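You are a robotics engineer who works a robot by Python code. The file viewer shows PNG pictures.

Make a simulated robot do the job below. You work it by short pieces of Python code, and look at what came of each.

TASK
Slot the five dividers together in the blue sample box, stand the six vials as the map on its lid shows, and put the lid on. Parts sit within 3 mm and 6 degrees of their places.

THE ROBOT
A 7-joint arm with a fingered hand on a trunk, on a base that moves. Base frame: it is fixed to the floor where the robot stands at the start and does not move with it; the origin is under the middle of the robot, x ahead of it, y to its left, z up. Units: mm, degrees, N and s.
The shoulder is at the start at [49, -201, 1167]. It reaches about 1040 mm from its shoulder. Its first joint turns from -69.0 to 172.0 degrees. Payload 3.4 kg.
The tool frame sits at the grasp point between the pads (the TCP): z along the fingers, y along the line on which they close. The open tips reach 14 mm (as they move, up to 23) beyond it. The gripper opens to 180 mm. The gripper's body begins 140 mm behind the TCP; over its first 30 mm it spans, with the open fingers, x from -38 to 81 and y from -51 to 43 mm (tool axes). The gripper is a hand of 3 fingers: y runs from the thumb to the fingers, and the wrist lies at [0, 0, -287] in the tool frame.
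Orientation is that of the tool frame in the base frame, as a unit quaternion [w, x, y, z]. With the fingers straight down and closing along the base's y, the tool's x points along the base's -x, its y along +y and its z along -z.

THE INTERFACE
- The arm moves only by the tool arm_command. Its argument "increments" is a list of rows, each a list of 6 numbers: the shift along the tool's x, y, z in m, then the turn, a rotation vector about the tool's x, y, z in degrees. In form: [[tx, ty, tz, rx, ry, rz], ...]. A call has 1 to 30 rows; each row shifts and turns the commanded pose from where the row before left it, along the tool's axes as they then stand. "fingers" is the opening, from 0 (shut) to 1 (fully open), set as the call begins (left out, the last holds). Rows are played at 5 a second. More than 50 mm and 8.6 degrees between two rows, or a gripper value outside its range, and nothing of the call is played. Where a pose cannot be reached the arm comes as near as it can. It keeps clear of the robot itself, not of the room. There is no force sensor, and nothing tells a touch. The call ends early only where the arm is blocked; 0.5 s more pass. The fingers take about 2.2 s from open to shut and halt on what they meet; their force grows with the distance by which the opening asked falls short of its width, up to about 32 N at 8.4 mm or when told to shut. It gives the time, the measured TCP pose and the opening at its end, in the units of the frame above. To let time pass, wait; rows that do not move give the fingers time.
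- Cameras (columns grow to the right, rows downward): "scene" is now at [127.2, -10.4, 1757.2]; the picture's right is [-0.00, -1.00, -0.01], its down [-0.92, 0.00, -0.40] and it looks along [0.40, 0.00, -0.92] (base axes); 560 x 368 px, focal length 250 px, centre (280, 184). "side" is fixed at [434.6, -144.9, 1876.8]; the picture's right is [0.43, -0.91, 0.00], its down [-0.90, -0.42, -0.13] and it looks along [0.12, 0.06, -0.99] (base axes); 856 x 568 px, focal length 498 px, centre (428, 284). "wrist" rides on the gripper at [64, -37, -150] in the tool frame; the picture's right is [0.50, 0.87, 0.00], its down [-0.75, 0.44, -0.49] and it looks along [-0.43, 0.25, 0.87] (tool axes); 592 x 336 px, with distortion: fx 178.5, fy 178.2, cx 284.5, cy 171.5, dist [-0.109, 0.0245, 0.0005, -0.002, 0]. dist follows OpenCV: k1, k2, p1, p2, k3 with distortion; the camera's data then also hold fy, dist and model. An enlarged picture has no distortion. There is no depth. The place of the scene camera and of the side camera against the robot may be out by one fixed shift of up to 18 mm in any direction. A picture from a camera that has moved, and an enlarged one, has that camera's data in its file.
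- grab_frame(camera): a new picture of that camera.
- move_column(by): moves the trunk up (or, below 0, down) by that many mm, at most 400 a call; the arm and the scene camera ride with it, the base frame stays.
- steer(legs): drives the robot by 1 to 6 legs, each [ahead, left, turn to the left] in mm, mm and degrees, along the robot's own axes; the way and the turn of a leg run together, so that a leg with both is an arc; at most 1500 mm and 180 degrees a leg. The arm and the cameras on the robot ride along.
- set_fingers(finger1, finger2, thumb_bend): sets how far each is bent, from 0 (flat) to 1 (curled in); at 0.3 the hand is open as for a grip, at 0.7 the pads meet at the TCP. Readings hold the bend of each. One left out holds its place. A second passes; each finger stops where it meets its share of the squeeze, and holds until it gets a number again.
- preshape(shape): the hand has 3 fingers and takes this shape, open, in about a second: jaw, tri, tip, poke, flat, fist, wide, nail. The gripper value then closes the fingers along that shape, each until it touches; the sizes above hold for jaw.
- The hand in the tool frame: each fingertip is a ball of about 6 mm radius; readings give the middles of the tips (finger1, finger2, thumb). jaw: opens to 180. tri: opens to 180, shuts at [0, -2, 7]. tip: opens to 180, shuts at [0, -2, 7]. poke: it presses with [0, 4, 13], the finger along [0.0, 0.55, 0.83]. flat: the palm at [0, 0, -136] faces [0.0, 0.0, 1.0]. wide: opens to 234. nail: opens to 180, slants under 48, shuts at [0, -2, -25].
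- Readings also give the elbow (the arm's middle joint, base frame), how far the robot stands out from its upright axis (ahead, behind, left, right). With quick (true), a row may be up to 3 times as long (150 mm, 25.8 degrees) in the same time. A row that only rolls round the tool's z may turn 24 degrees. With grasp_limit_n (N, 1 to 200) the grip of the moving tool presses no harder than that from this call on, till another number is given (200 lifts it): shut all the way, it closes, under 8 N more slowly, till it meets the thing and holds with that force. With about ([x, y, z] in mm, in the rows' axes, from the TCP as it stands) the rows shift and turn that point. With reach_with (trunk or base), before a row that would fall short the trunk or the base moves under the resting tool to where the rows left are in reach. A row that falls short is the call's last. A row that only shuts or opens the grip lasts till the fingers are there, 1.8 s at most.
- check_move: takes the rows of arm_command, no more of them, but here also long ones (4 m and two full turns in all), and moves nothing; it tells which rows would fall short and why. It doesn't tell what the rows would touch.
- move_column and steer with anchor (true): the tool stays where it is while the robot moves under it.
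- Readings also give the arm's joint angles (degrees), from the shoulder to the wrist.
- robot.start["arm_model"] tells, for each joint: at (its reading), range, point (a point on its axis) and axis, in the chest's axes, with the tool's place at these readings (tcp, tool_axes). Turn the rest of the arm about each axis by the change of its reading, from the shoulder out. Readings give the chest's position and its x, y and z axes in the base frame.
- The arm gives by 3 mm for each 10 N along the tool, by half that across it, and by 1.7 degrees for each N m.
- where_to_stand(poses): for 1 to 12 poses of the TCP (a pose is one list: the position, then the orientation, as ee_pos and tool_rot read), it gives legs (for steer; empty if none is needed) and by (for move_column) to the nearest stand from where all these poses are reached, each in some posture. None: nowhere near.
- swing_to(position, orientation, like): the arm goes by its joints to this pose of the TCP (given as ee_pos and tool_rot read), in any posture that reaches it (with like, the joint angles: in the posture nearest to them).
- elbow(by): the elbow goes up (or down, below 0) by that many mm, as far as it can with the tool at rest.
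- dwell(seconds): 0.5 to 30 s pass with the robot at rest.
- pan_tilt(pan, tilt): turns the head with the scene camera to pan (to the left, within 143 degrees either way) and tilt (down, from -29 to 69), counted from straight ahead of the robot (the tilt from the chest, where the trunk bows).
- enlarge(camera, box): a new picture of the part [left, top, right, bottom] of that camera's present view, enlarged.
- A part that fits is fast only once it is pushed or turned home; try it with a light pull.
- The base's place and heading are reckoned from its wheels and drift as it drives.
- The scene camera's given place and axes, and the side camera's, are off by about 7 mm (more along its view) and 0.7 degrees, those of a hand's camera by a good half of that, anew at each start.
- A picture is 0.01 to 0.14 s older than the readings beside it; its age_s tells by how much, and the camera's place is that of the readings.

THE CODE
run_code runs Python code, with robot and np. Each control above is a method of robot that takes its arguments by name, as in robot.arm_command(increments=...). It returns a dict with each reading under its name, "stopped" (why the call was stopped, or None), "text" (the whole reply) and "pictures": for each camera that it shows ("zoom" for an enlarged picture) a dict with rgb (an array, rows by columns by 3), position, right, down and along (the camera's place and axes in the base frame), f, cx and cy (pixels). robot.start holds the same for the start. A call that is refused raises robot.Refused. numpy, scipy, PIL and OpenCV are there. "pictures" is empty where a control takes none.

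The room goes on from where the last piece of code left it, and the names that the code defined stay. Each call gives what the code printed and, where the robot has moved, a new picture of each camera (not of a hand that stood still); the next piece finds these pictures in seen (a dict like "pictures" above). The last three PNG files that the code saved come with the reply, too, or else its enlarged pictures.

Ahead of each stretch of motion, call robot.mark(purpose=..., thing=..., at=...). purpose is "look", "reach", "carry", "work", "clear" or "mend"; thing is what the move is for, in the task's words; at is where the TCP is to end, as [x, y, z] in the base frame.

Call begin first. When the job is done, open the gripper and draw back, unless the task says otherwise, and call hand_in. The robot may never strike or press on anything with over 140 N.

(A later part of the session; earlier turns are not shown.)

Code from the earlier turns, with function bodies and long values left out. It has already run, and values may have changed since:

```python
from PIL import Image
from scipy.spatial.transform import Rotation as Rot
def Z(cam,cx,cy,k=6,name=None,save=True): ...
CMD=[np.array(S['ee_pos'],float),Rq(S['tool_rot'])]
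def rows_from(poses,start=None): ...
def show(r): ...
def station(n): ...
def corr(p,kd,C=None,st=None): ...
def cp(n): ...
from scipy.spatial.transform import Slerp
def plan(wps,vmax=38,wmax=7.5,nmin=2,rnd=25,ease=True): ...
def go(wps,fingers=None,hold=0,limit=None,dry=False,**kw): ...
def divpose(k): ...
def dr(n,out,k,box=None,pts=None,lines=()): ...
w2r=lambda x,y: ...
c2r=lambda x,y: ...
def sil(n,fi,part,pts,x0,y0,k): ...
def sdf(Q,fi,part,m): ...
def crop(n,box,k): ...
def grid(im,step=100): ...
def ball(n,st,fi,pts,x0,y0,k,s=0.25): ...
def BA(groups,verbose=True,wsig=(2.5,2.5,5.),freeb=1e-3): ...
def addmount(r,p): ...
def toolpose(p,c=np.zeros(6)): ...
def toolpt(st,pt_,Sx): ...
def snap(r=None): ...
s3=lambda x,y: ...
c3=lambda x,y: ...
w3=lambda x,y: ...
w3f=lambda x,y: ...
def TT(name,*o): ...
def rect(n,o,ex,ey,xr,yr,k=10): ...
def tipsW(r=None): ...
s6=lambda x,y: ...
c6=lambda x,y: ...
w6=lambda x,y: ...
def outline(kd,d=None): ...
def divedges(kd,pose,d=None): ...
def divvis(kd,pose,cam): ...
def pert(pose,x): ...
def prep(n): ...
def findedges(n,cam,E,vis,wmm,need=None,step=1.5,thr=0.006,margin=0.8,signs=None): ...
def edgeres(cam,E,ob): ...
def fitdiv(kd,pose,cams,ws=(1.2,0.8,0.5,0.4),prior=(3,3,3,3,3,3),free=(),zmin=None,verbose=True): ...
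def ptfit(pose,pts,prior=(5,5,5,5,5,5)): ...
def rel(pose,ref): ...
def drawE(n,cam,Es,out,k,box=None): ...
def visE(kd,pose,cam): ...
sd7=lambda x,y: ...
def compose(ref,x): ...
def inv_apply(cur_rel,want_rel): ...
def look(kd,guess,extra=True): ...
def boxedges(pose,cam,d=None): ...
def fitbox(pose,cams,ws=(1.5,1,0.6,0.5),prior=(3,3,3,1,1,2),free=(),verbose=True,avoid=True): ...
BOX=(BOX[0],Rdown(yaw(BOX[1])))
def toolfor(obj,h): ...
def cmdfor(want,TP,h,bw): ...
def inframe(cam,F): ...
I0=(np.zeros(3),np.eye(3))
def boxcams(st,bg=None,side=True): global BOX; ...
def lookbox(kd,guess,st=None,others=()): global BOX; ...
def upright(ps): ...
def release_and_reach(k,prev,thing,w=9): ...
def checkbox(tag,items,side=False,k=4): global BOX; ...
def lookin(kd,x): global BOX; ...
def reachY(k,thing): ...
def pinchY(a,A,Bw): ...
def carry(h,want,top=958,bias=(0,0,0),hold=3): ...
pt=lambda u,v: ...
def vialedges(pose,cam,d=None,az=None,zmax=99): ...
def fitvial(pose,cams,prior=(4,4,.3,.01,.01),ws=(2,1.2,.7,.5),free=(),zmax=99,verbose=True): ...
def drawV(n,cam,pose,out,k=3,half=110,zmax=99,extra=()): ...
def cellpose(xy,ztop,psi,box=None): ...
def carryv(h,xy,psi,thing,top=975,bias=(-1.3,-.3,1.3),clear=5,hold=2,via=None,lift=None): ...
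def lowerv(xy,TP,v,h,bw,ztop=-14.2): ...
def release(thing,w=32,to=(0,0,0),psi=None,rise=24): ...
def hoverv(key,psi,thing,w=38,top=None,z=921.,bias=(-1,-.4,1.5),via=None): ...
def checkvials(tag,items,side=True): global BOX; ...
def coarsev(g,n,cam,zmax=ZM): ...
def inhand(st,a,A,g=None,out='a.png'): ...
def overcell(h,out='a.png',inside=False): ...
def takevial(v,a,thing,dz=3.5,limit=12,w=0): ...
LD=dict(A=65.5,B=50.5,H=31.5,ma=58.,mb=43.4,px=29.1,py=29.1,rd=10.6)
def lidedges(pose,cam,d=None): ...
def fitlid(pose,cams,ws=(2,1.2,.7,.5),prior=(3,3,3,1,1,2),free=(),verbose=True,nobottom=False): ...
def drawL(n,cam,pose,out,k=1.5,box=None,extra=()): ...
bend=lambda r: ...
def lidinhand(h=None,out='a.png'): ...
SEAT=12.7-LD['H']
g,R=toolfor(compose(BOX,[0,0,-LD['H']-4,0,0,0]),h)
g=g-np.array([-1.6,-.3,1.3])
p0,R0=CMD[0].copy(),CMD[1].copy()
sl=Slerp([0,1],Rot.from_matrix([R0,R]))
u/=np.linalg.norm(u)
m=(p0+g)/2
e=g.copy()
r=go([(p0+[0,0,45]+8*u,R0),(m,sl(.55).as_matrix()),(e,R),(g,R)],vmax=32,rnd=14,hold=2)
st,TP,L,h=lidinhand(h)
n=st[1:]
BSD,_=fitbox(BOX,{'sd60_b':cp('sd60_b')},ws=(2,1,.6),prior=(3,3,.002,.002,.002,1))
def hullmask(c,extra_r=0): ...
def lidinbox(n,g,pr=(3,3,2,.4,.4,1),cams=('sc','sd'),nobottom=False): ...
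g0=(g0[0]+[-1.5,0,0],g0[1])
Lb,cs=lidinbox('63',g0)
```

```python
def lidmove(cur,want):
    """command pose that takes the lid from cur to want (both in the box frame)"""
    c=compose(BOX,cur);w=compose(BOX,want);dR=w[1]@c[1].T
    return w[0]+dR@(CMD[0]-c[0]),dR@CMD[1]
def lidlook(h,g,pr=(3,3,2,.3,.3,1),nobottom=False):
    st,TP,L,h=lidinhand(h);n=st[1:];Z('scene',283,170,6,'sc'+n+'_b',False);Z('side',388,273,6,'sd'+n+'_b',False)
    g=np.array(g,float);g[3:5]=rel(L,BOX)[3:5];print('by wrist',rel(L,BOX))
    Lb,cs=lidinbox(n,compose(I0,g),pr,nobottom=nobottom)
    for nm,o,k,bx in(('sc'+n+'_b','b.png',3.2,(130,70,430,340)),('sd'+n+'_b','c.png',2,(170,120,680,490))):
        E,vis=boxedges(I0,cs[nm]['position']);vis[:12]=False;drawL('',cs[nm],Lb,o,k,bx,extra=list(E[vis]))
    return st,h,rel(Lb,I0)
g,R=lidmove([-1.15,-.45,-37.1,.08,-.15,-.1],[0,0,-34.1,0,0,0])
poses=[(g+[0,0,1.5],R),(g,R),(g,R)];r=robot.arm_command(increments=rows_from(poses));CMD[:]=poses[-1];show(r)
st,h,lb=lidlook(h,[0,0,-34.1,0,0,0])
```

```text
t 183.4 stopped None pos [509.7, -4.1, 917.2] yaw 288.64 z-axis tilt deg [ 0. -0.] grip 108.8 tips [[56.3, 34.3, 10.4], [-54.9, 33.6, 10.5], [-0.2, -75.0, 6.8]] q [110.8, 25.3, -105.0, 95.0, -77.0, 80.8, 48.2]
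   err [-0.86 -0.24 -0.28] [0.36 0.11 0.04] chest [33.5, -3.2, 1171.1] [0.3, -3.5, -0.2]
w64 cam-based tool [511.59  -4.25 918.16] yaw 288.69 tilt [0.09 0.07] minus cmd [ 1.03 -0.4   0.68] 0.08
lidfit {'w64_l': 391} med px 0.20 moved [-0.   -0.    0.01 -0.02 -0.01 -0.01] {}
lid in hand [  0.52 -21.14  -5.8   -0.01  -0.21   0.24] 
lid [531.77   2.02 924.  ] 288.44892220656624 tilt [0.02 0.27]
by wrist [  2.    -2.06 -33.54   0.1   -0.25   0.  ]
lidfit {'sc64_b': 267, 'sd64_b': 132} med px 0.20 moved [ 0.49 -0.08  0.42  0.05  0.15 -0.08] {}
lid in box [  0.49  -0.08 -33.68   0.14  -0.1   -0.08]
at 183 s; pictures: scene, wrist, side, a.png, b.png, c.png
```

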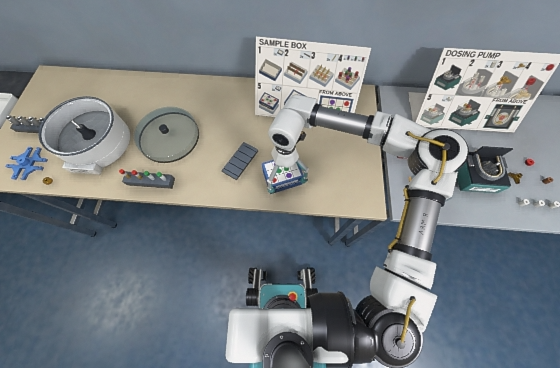

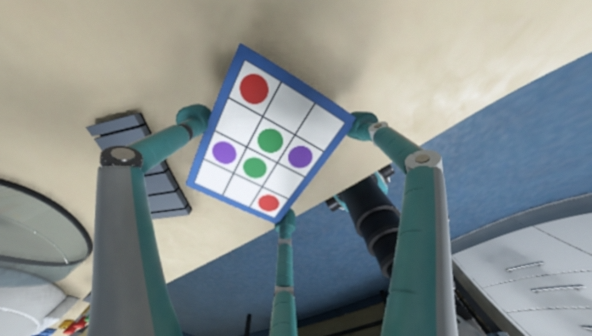

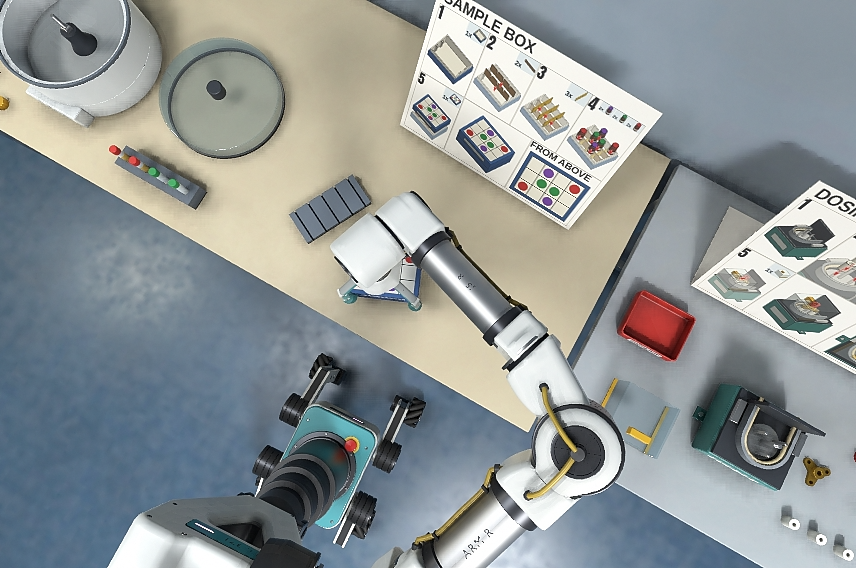

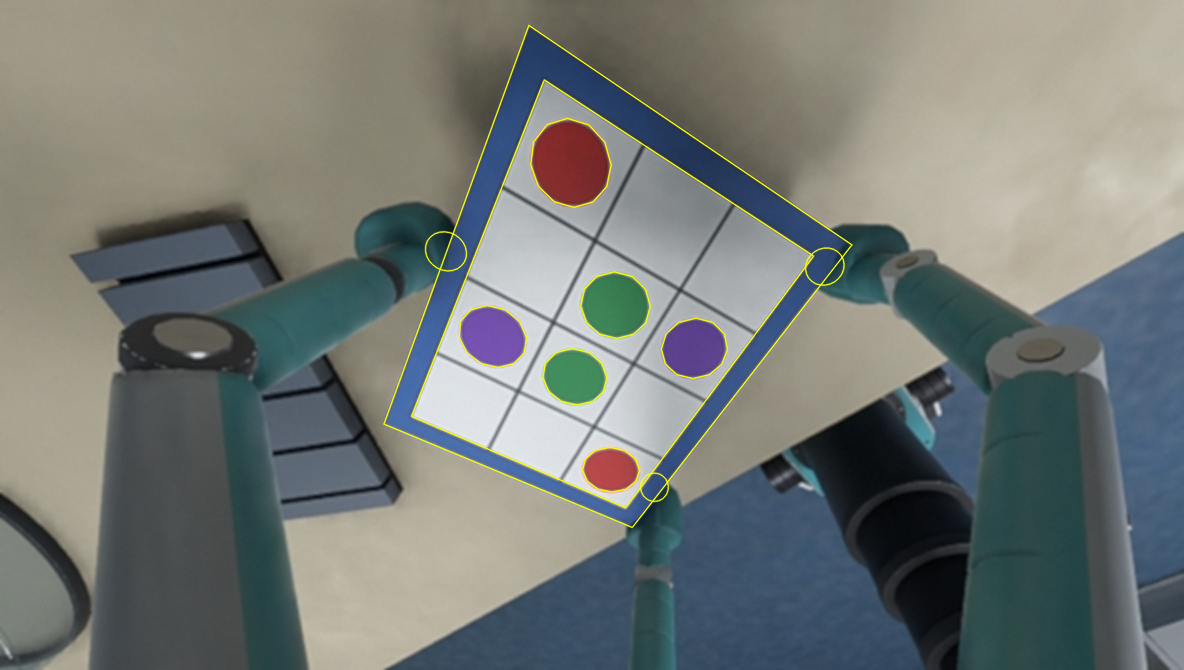

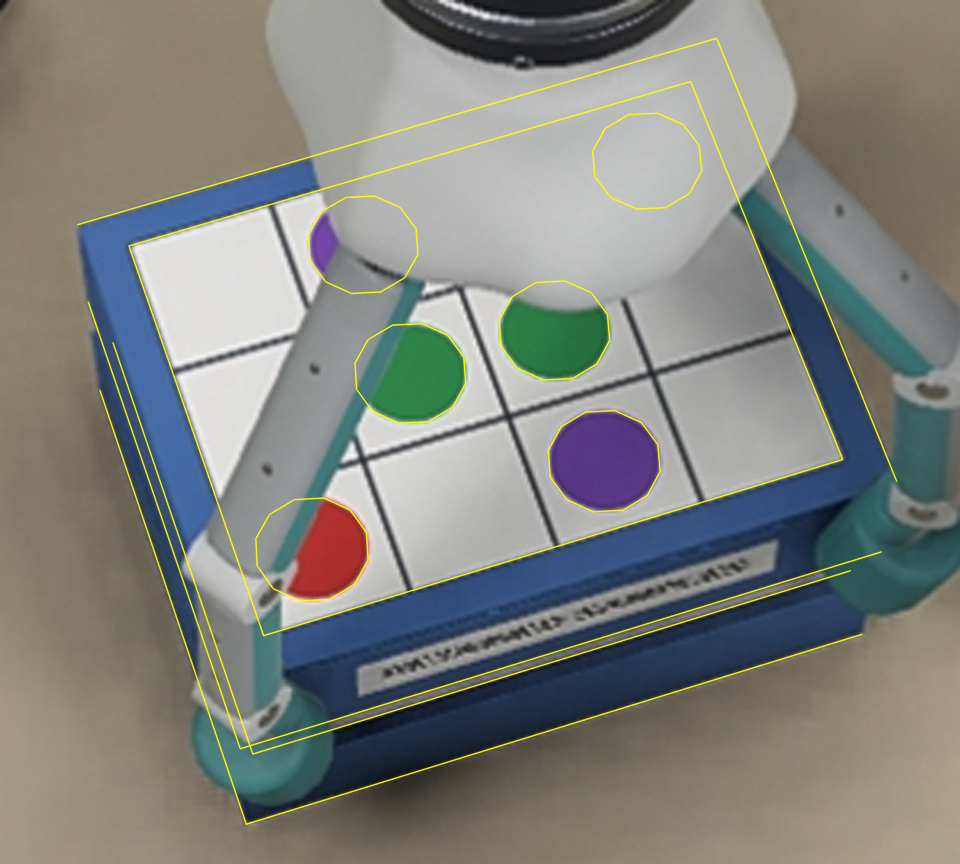

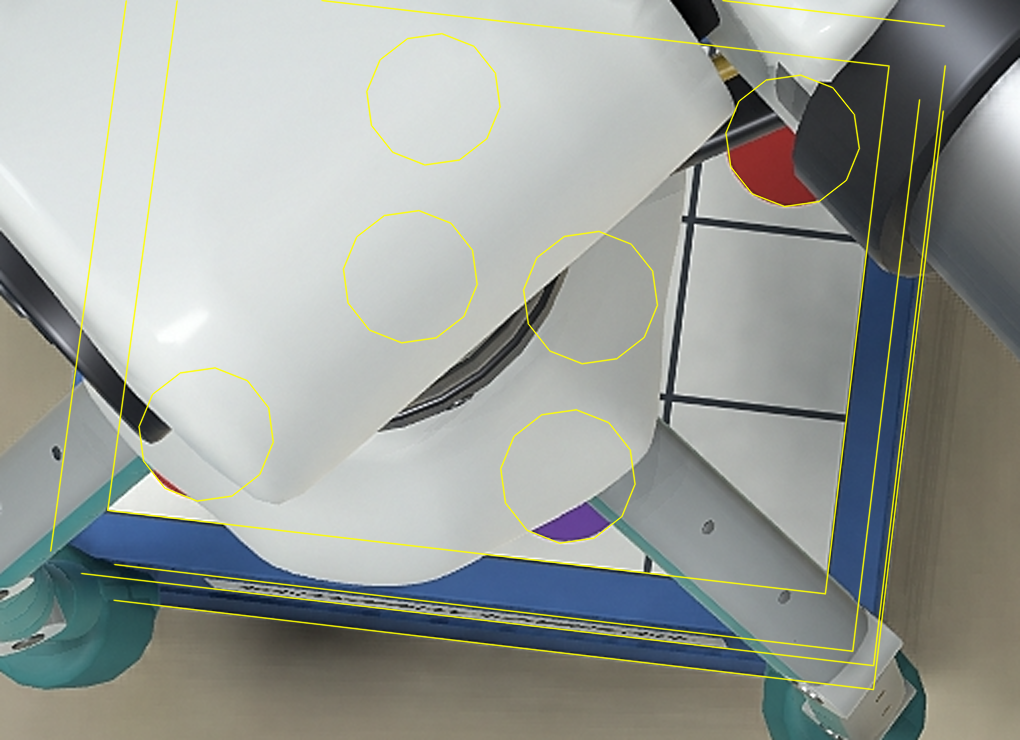

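```python
g,R=lidmove([0.42,-.08,-33.7,.1,-.1,-.05],[0,0,-27,0,0,0])
poses=[(g+[0,0,6.4],R),(g+[0,0,5],R),(g+[0,0,3],R),(g+[0,0,1],R),(g,R),(g,R)];r=robot.arm_command(increments=rows_from(poses));CMD[:]=poses[-1];show(r)
st,h,lb=lidlook(h,[0,0,-28,0,0,0],pr=(3,3,4,.3,.3,1))
```

```text
t 184.8 stopped None pos [509.1, -2.0, 910.2] yaw 288.71 z-axis tilt deg [ 0.01 -0.57] grip 108.8 tips [[56.3, 34.3, 10.4], [-54.9, 33.6, 10.5], [-0.2, -75.0, 6.8]] q [110.4, 24.8, -105.3, 94.8, -77.5, 80.7, 48.5]
   err [-1.23  1.48 -0.62] [-0.09  0.04  0.15] chest [33.5, -3.2, 1171.1] [0.3, -3.5, -0.2]
w65 cam-based tool [508.44  -4.8  912.73] yaw 288.70 tilt [ 0.04 -0.52] minus cmd [-1.9  -1.32  1.91] 0.14
lidfit {'w65_l': 390} med px 0.20 moved [-0.01 -0.    0.01  0.    0.    0.01] {}
lid in hand [  0.51 -21.14  -5.79  -0.01  -0.21   0.24] 
lid [528.62   1.54 918.48] 288.4570753551677 tilt [-0.03 -0.32]
by wrist [  1.46   1.07 -28.02  -0.13   0.3   -0.  ]
lidfit {'sc65_b': 259, 'sd65_b': 160} med px 0.22 moved [-0.38  0.3   0.25  0.07 -0.02 -0.05] {}
lid in box [ -0.38   0.3  -27.75  -0.07   0.27  -0.05]
at 185 s; pictures: scene, wrist, side, a.png, b.png, c.png
```

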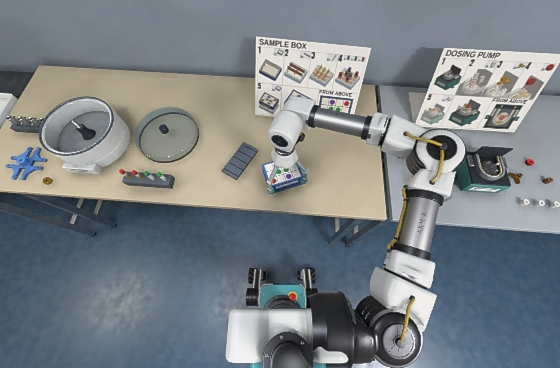

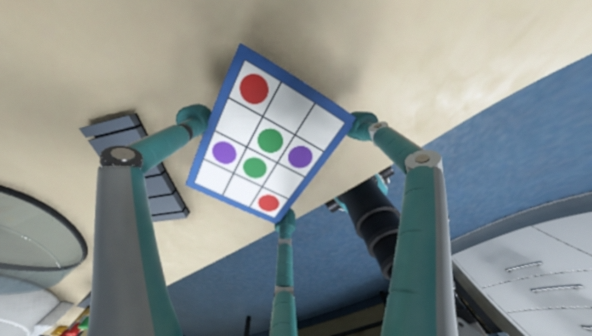

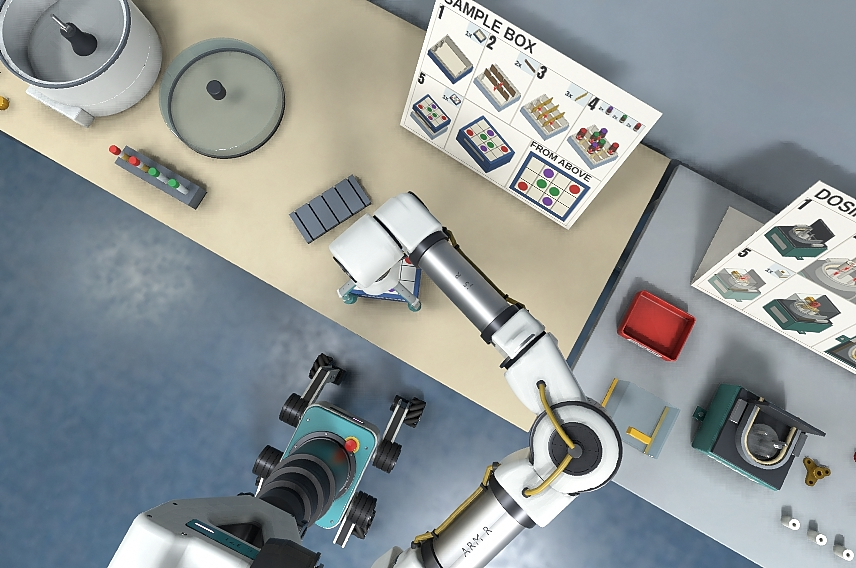

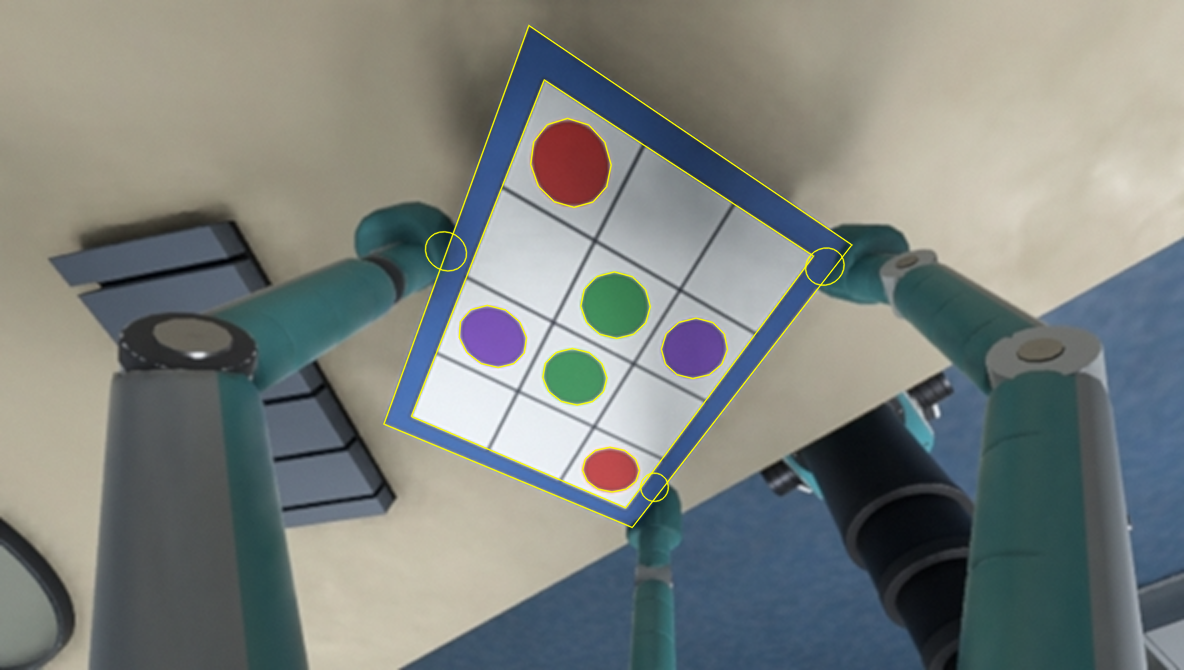

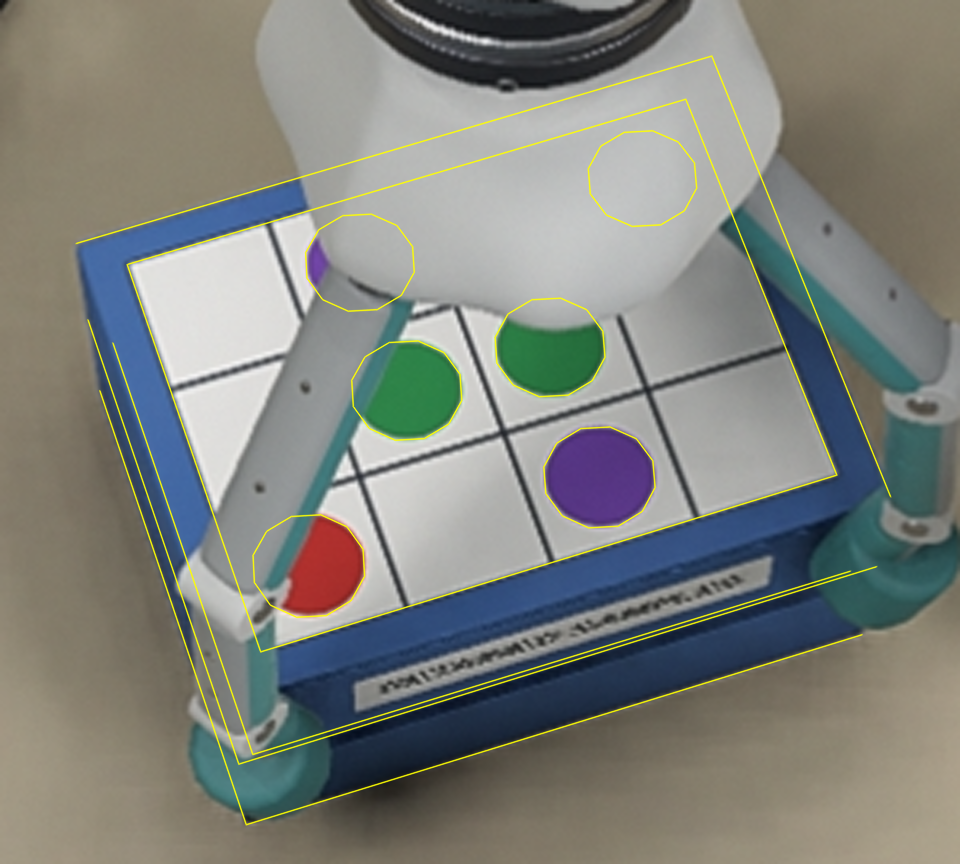

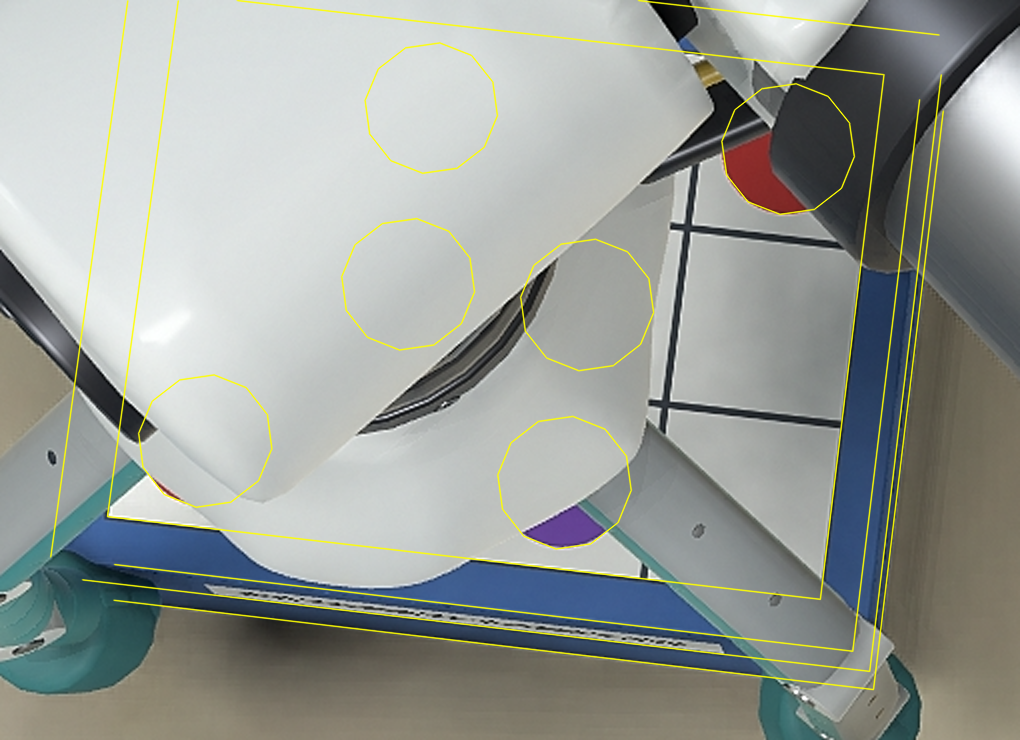

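```python
g,R=lidmove([-0.2,.15,-27.6,-.03,.12,0],[0,0,SEAT+3.5,0,0,0])
robot.mark(purpose='work',thing='lid',at=[float(q) for q in g+[0,0,3.5]])
D=CMD[0][2]-g[2]
poses=[(g+[0,0,D-d],R) for d in(2,4.5,7,9,D)]+[(g,R)]*2;r=robot.arm_command(increments=rows_from(poses));CMD[:]=poses[-1];show(r)
st,h,lb=lidlook(h,[0,0,SEAT,0,0,0],pr=(3,3,4,.3,.3,1),nobottom=True)
```

```text
t 186.2 stopped None pos [509.1, -3.3, 901.2] yaw 288.55 z-axis tilt deg [ 0.21 -0.29] grip 108.8 tips [[56.0, 34.8, 8.8], [-54.9, 33.6, 10.5], [-0.2, -75.0, 6.8]] q [109.6, 24.8, -105.7, 95.0, -78.4, 79.9, 48.8]
   err [-1.44  0.31  1.17] [ 0.07 -0.17 -0.  ] chest [33.0, -3.3, 1171.2] [0.3, -3.5, -0.2]
w66 cam-based tool [510.08  -3.85 903.18] yaw 288.72 tilt [ 0.14 -0.34] minus cmd [-0.46 -0.24  3.15] 0.16
lidfit {'w66_l': 389} med px 0.20 moved [ 0.07  0.05 -0.84  0.18 -0.03 -0.01] {}
lid in hand [  0.59 -21.09  -6.63   0.17  -0.24   0.24] 
lid [530.22   2.4  909.82] 288.4842670503709 tilt [ 0.23 -0.06]
by wrist [  1.15  -0.72 -19.36   0.2    0.13  -0.03]
lidfit {'sc66_b': 186, 'sd66_b': 86} med px 0.14 moved [-0.5   0.56  0.52 -0.08  0.11  0.01] {}
lid in box [ -0.5    0.56 -19.8    0.12   0.24   0.01]
at 186 s; pictures: scene, wrist, side, a.png, b.png, c.png
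```

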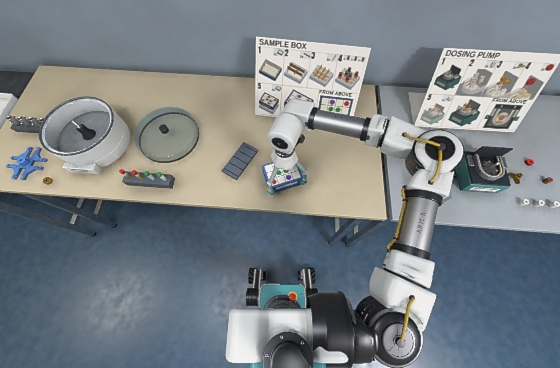

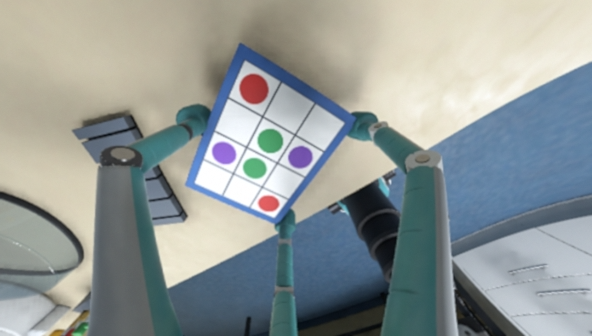

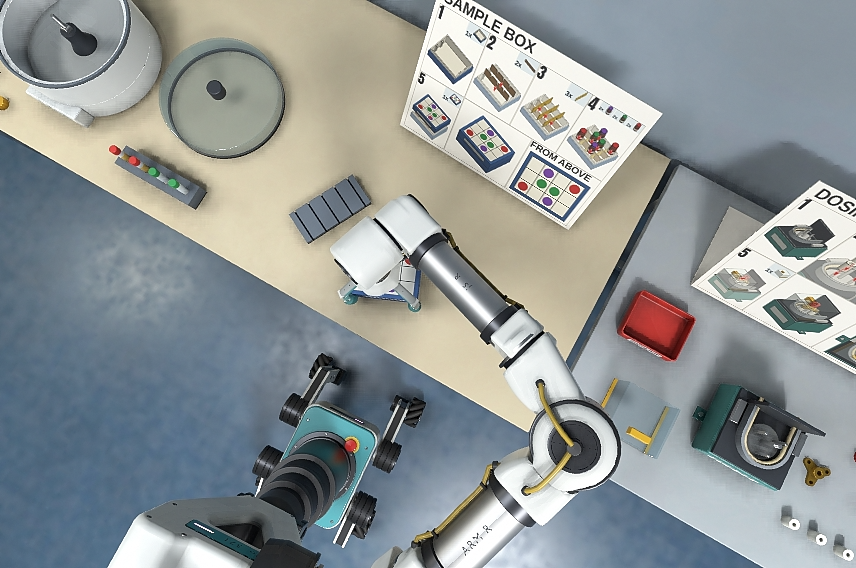

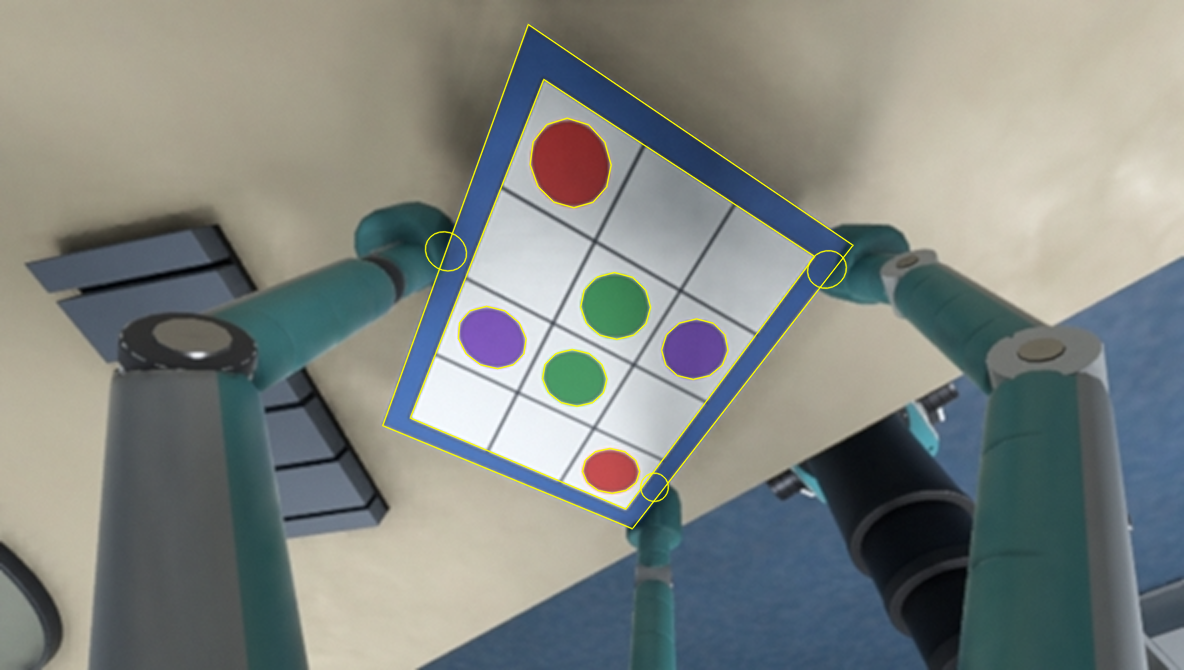

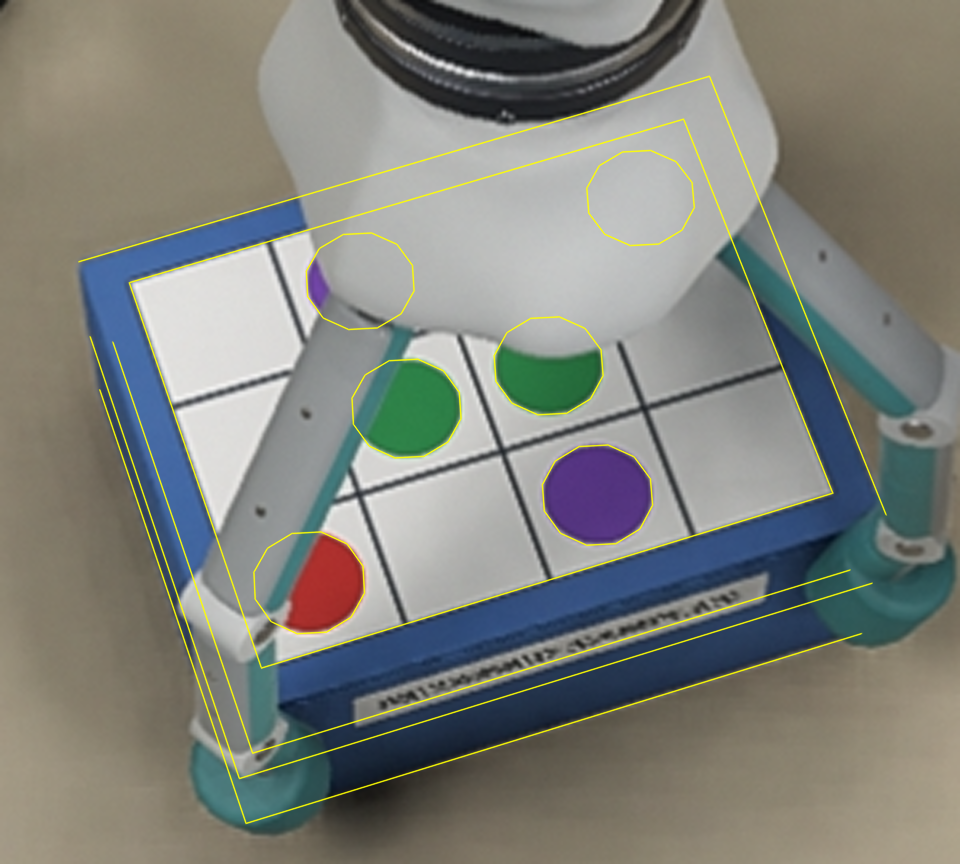

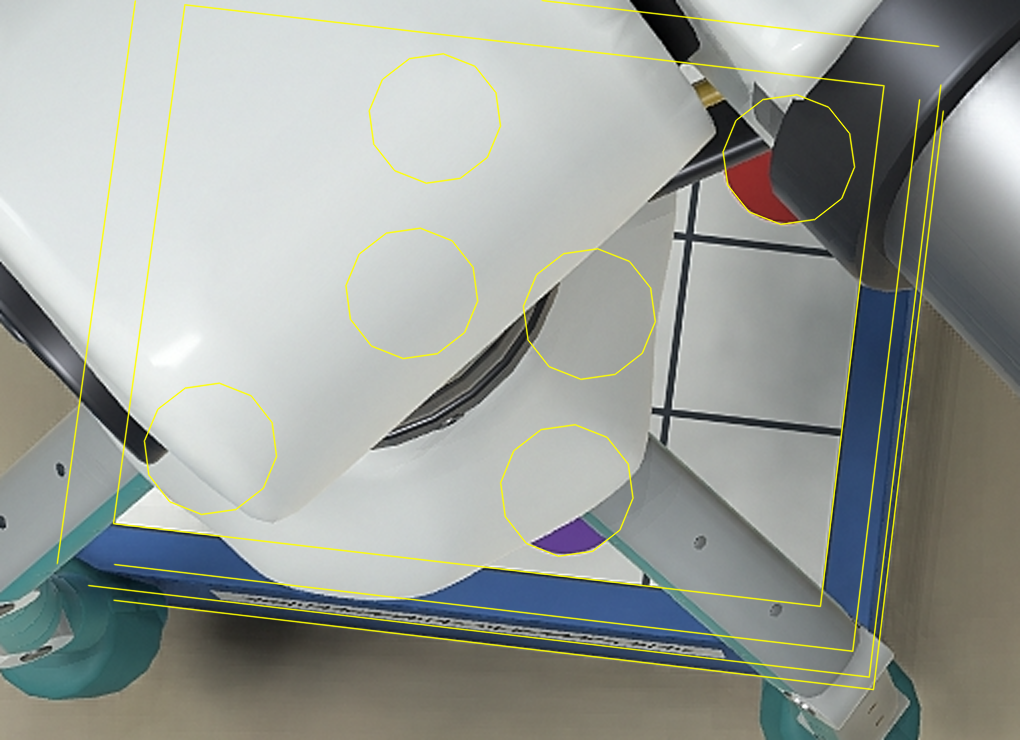

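```python
p0,R=CMD[0].copy(),CMD[1].copy()
poses=[(p0+[0,0,-2],R),(p0+[0,0,-4],R),(p0+[0,0,-4],R)];r=robot.arm_command(increments=rows_from(poses));CMD[:]=poses[-1];show(r)
st,h,lb=lidlook(h,[0,0,SEAT,0,0,0],pr=(3,3,4,.3,.3,1),nobottom=True)
Z('scene',287,188,12,'sc67_n',False);im=crop('sc67_n',(0,0,560,368),2).astype(np.float32);Image.fromarray((255*(im/255)**.6).astype(np.uint8)).save('c.png')
```

```text
t 187.0 stopped None pos [508.5, -3.4, 899.3] yaw 288.55 z-axis tilt deg [ 0.05 -0.32] grip 108.8 tips [[54.4, 35.3, 9.3], [-54.9, 33.6, 10.5], [-0.2, -75.0, 6.8]] q [109.3, 24.7, -105.8, 94.9, -78.6, 79.7, 48.8]
   err [-2.04  0.21  3.27] [ 0.04 -0.01 -0.01] chest [32.5, -3.0, 1169.7] [0.3, -3.5, -0.2]
w67 cam-based tool [508.97  -5.23 900.08] yaw 288.62 tilt [ 0.22 -0.25] minus cmd [-1.57 -1.62  4.04] 0.06
lidfit {'w67_l': 388} med px 0.20 moved [ 0.09  0.15 -2.86  0.04 -0.   -0.02] {}
lid in hand [  0.69 -20.93  -9.49   0.21  -0.24   0.22] 
lid [528.99   0.84 909.61] 288.39781374432914 tilt [0.34 0.04]
by wrist [  2.24   0.95 -19.15   0.33   0.07   0.06]
lidfit {'sc67_b': 187, 'sd67_b': 82} med px 0.14 moved [-0.52  0.4   0.73 -0.24  0.22  0.06] {}
lid in box [ -0.52   0.4  -19.59   0.09   0.28   0.06]
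at 187 s; pictures: scene, wrist, side, a.png, b.png, c.png
```

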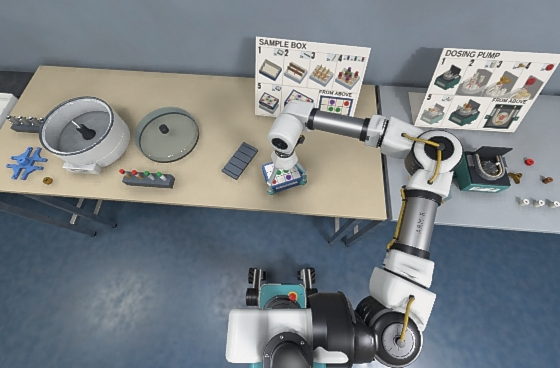

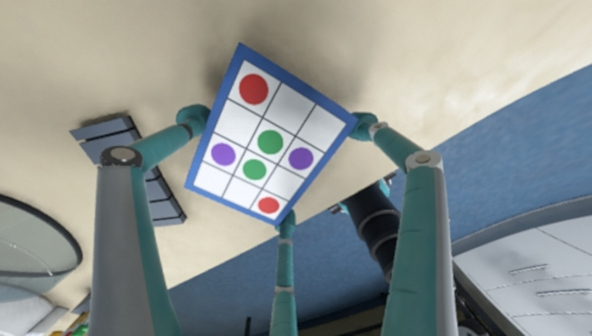

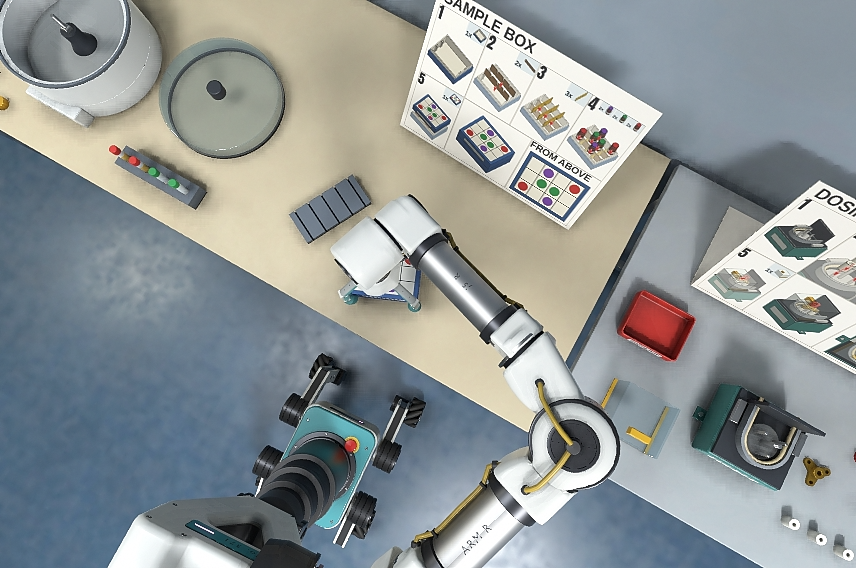

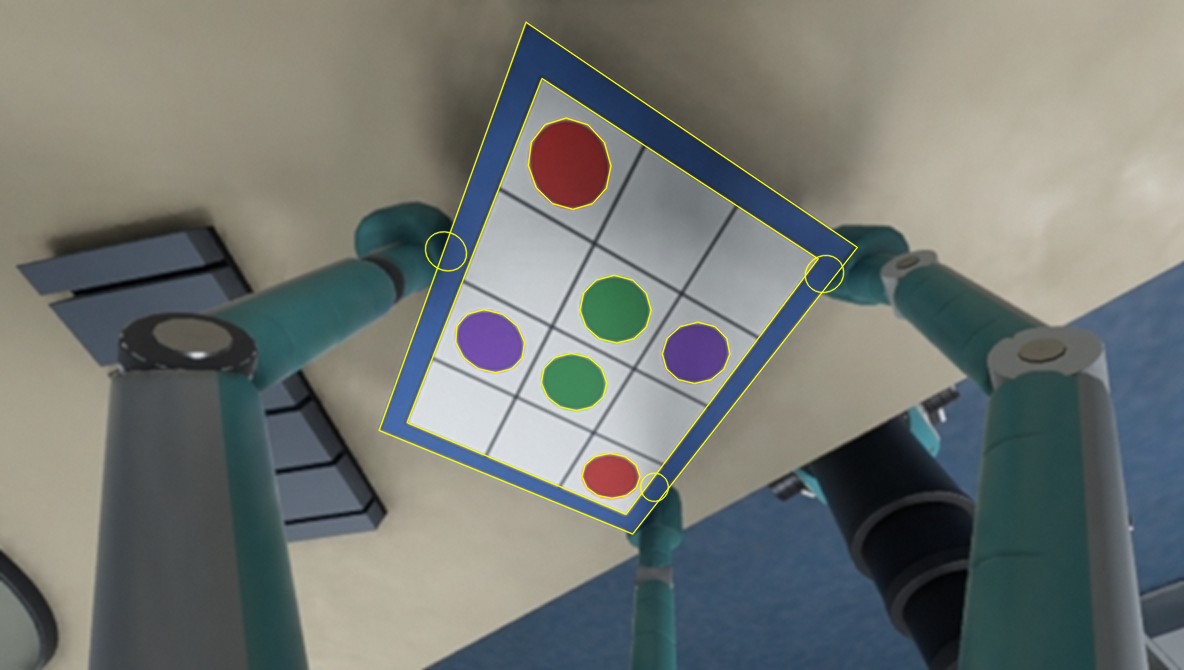

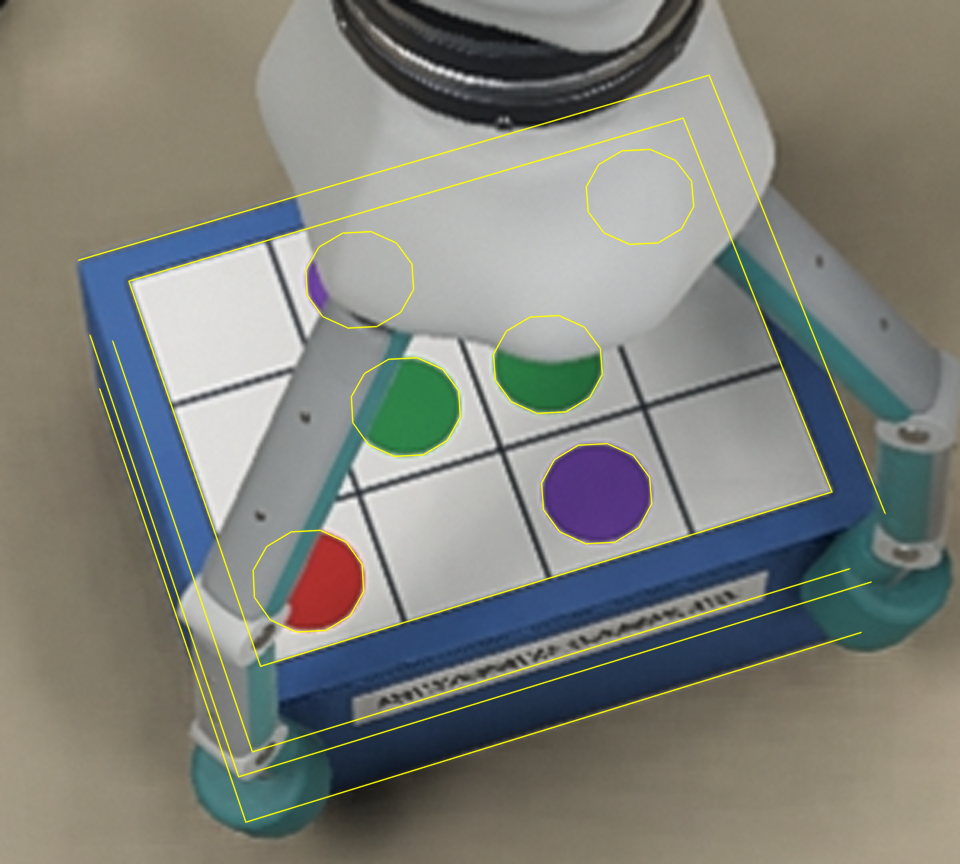

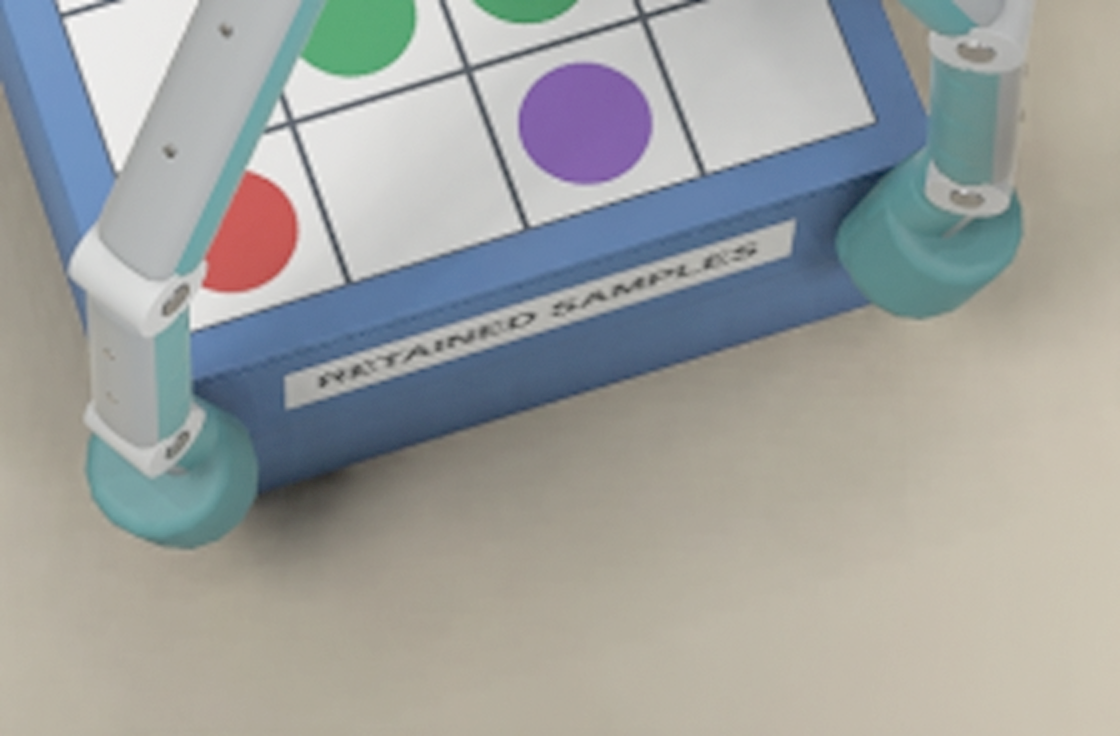

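```python
p0,R=CMD[0].copy(),CMD[1].copy()
robot.mark(purpose='work',thing='lid',at=[float(q) for q in p0+[0,0,6]])
poses=[(p0+[0,0,2.5],R),(p0+[0,0,5],R),(p0+[0,0,6],R),(p0+[0,0,6],R)];r=robot.arm_command(increments=rows_from(poses));CMD[:]=poses[-1];show(r)
st,h,lb=lidlook(h,[-.4,.4,SEAT-1.5,0,0,0],pr=(3,3,4,.3,.3,1),nobottom=True)
Z('scene',287,188,12,'sc68_n',False)
ims=[(255*(crop(n,(0,60,560,300),2).astype(np.float32)/255)**.6).astype(np.uint8) for n in('sc67_n','sc68_n')];Image.fromarray(np.vstack(ims)).save('c.png')
```

```text
t 188.0 stopped None pos [508.7, -4.0, 902.3] yaw 288.71 z-axis tilt deg [-0.17 -0.44] grip 108.4 tips [[54.4, 35.3, 9.3], [-54.9, 33.6, 10.5], [-0.2, -75.0, 6.8]] q [109.5, 24.8, -105.6, 94.9, -78.3, 80.1, 48.6]
   err [-1.84 -0.39  0.27] [-0.08  0.22  0.15] chest [32.4, -2.9, 1170.2] [0.3, -3.5, -0.2]
w68 cam-based tool [511.02  -3.94 902.15] yaw 288.65 tilt [ 0.02 -0.4 ] minus cmd [ 0.48 -0.33  0.12] 0.09
lidfit {'w68_l': 389} med px 0.21 moved [-0.04 -0.01  0.6   0.09  0.    0.03] {}
lid in hand [  0.65 -20.94  -8.89   0.3   -0.24   0.25] 
lid [531.07   2.2  911.  ] 288.4017009232311 tilt [ 0.23 -0.08]
by wrist [  1.61  -1.45 -20.54   0.19   0.15   0.05]
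lidfit {'sc68_b': 188, 'sd68_b': 89} med px 0.14 moved [ 0.96 -0.07  0.56 -0.18  0.19  0.03] {}
lid in box [  0.56   0.33 -21.27   0.01   0.33   0.03]
at 188 s; pictures: scene, wrist, side, a.png, b.png, c.png
```

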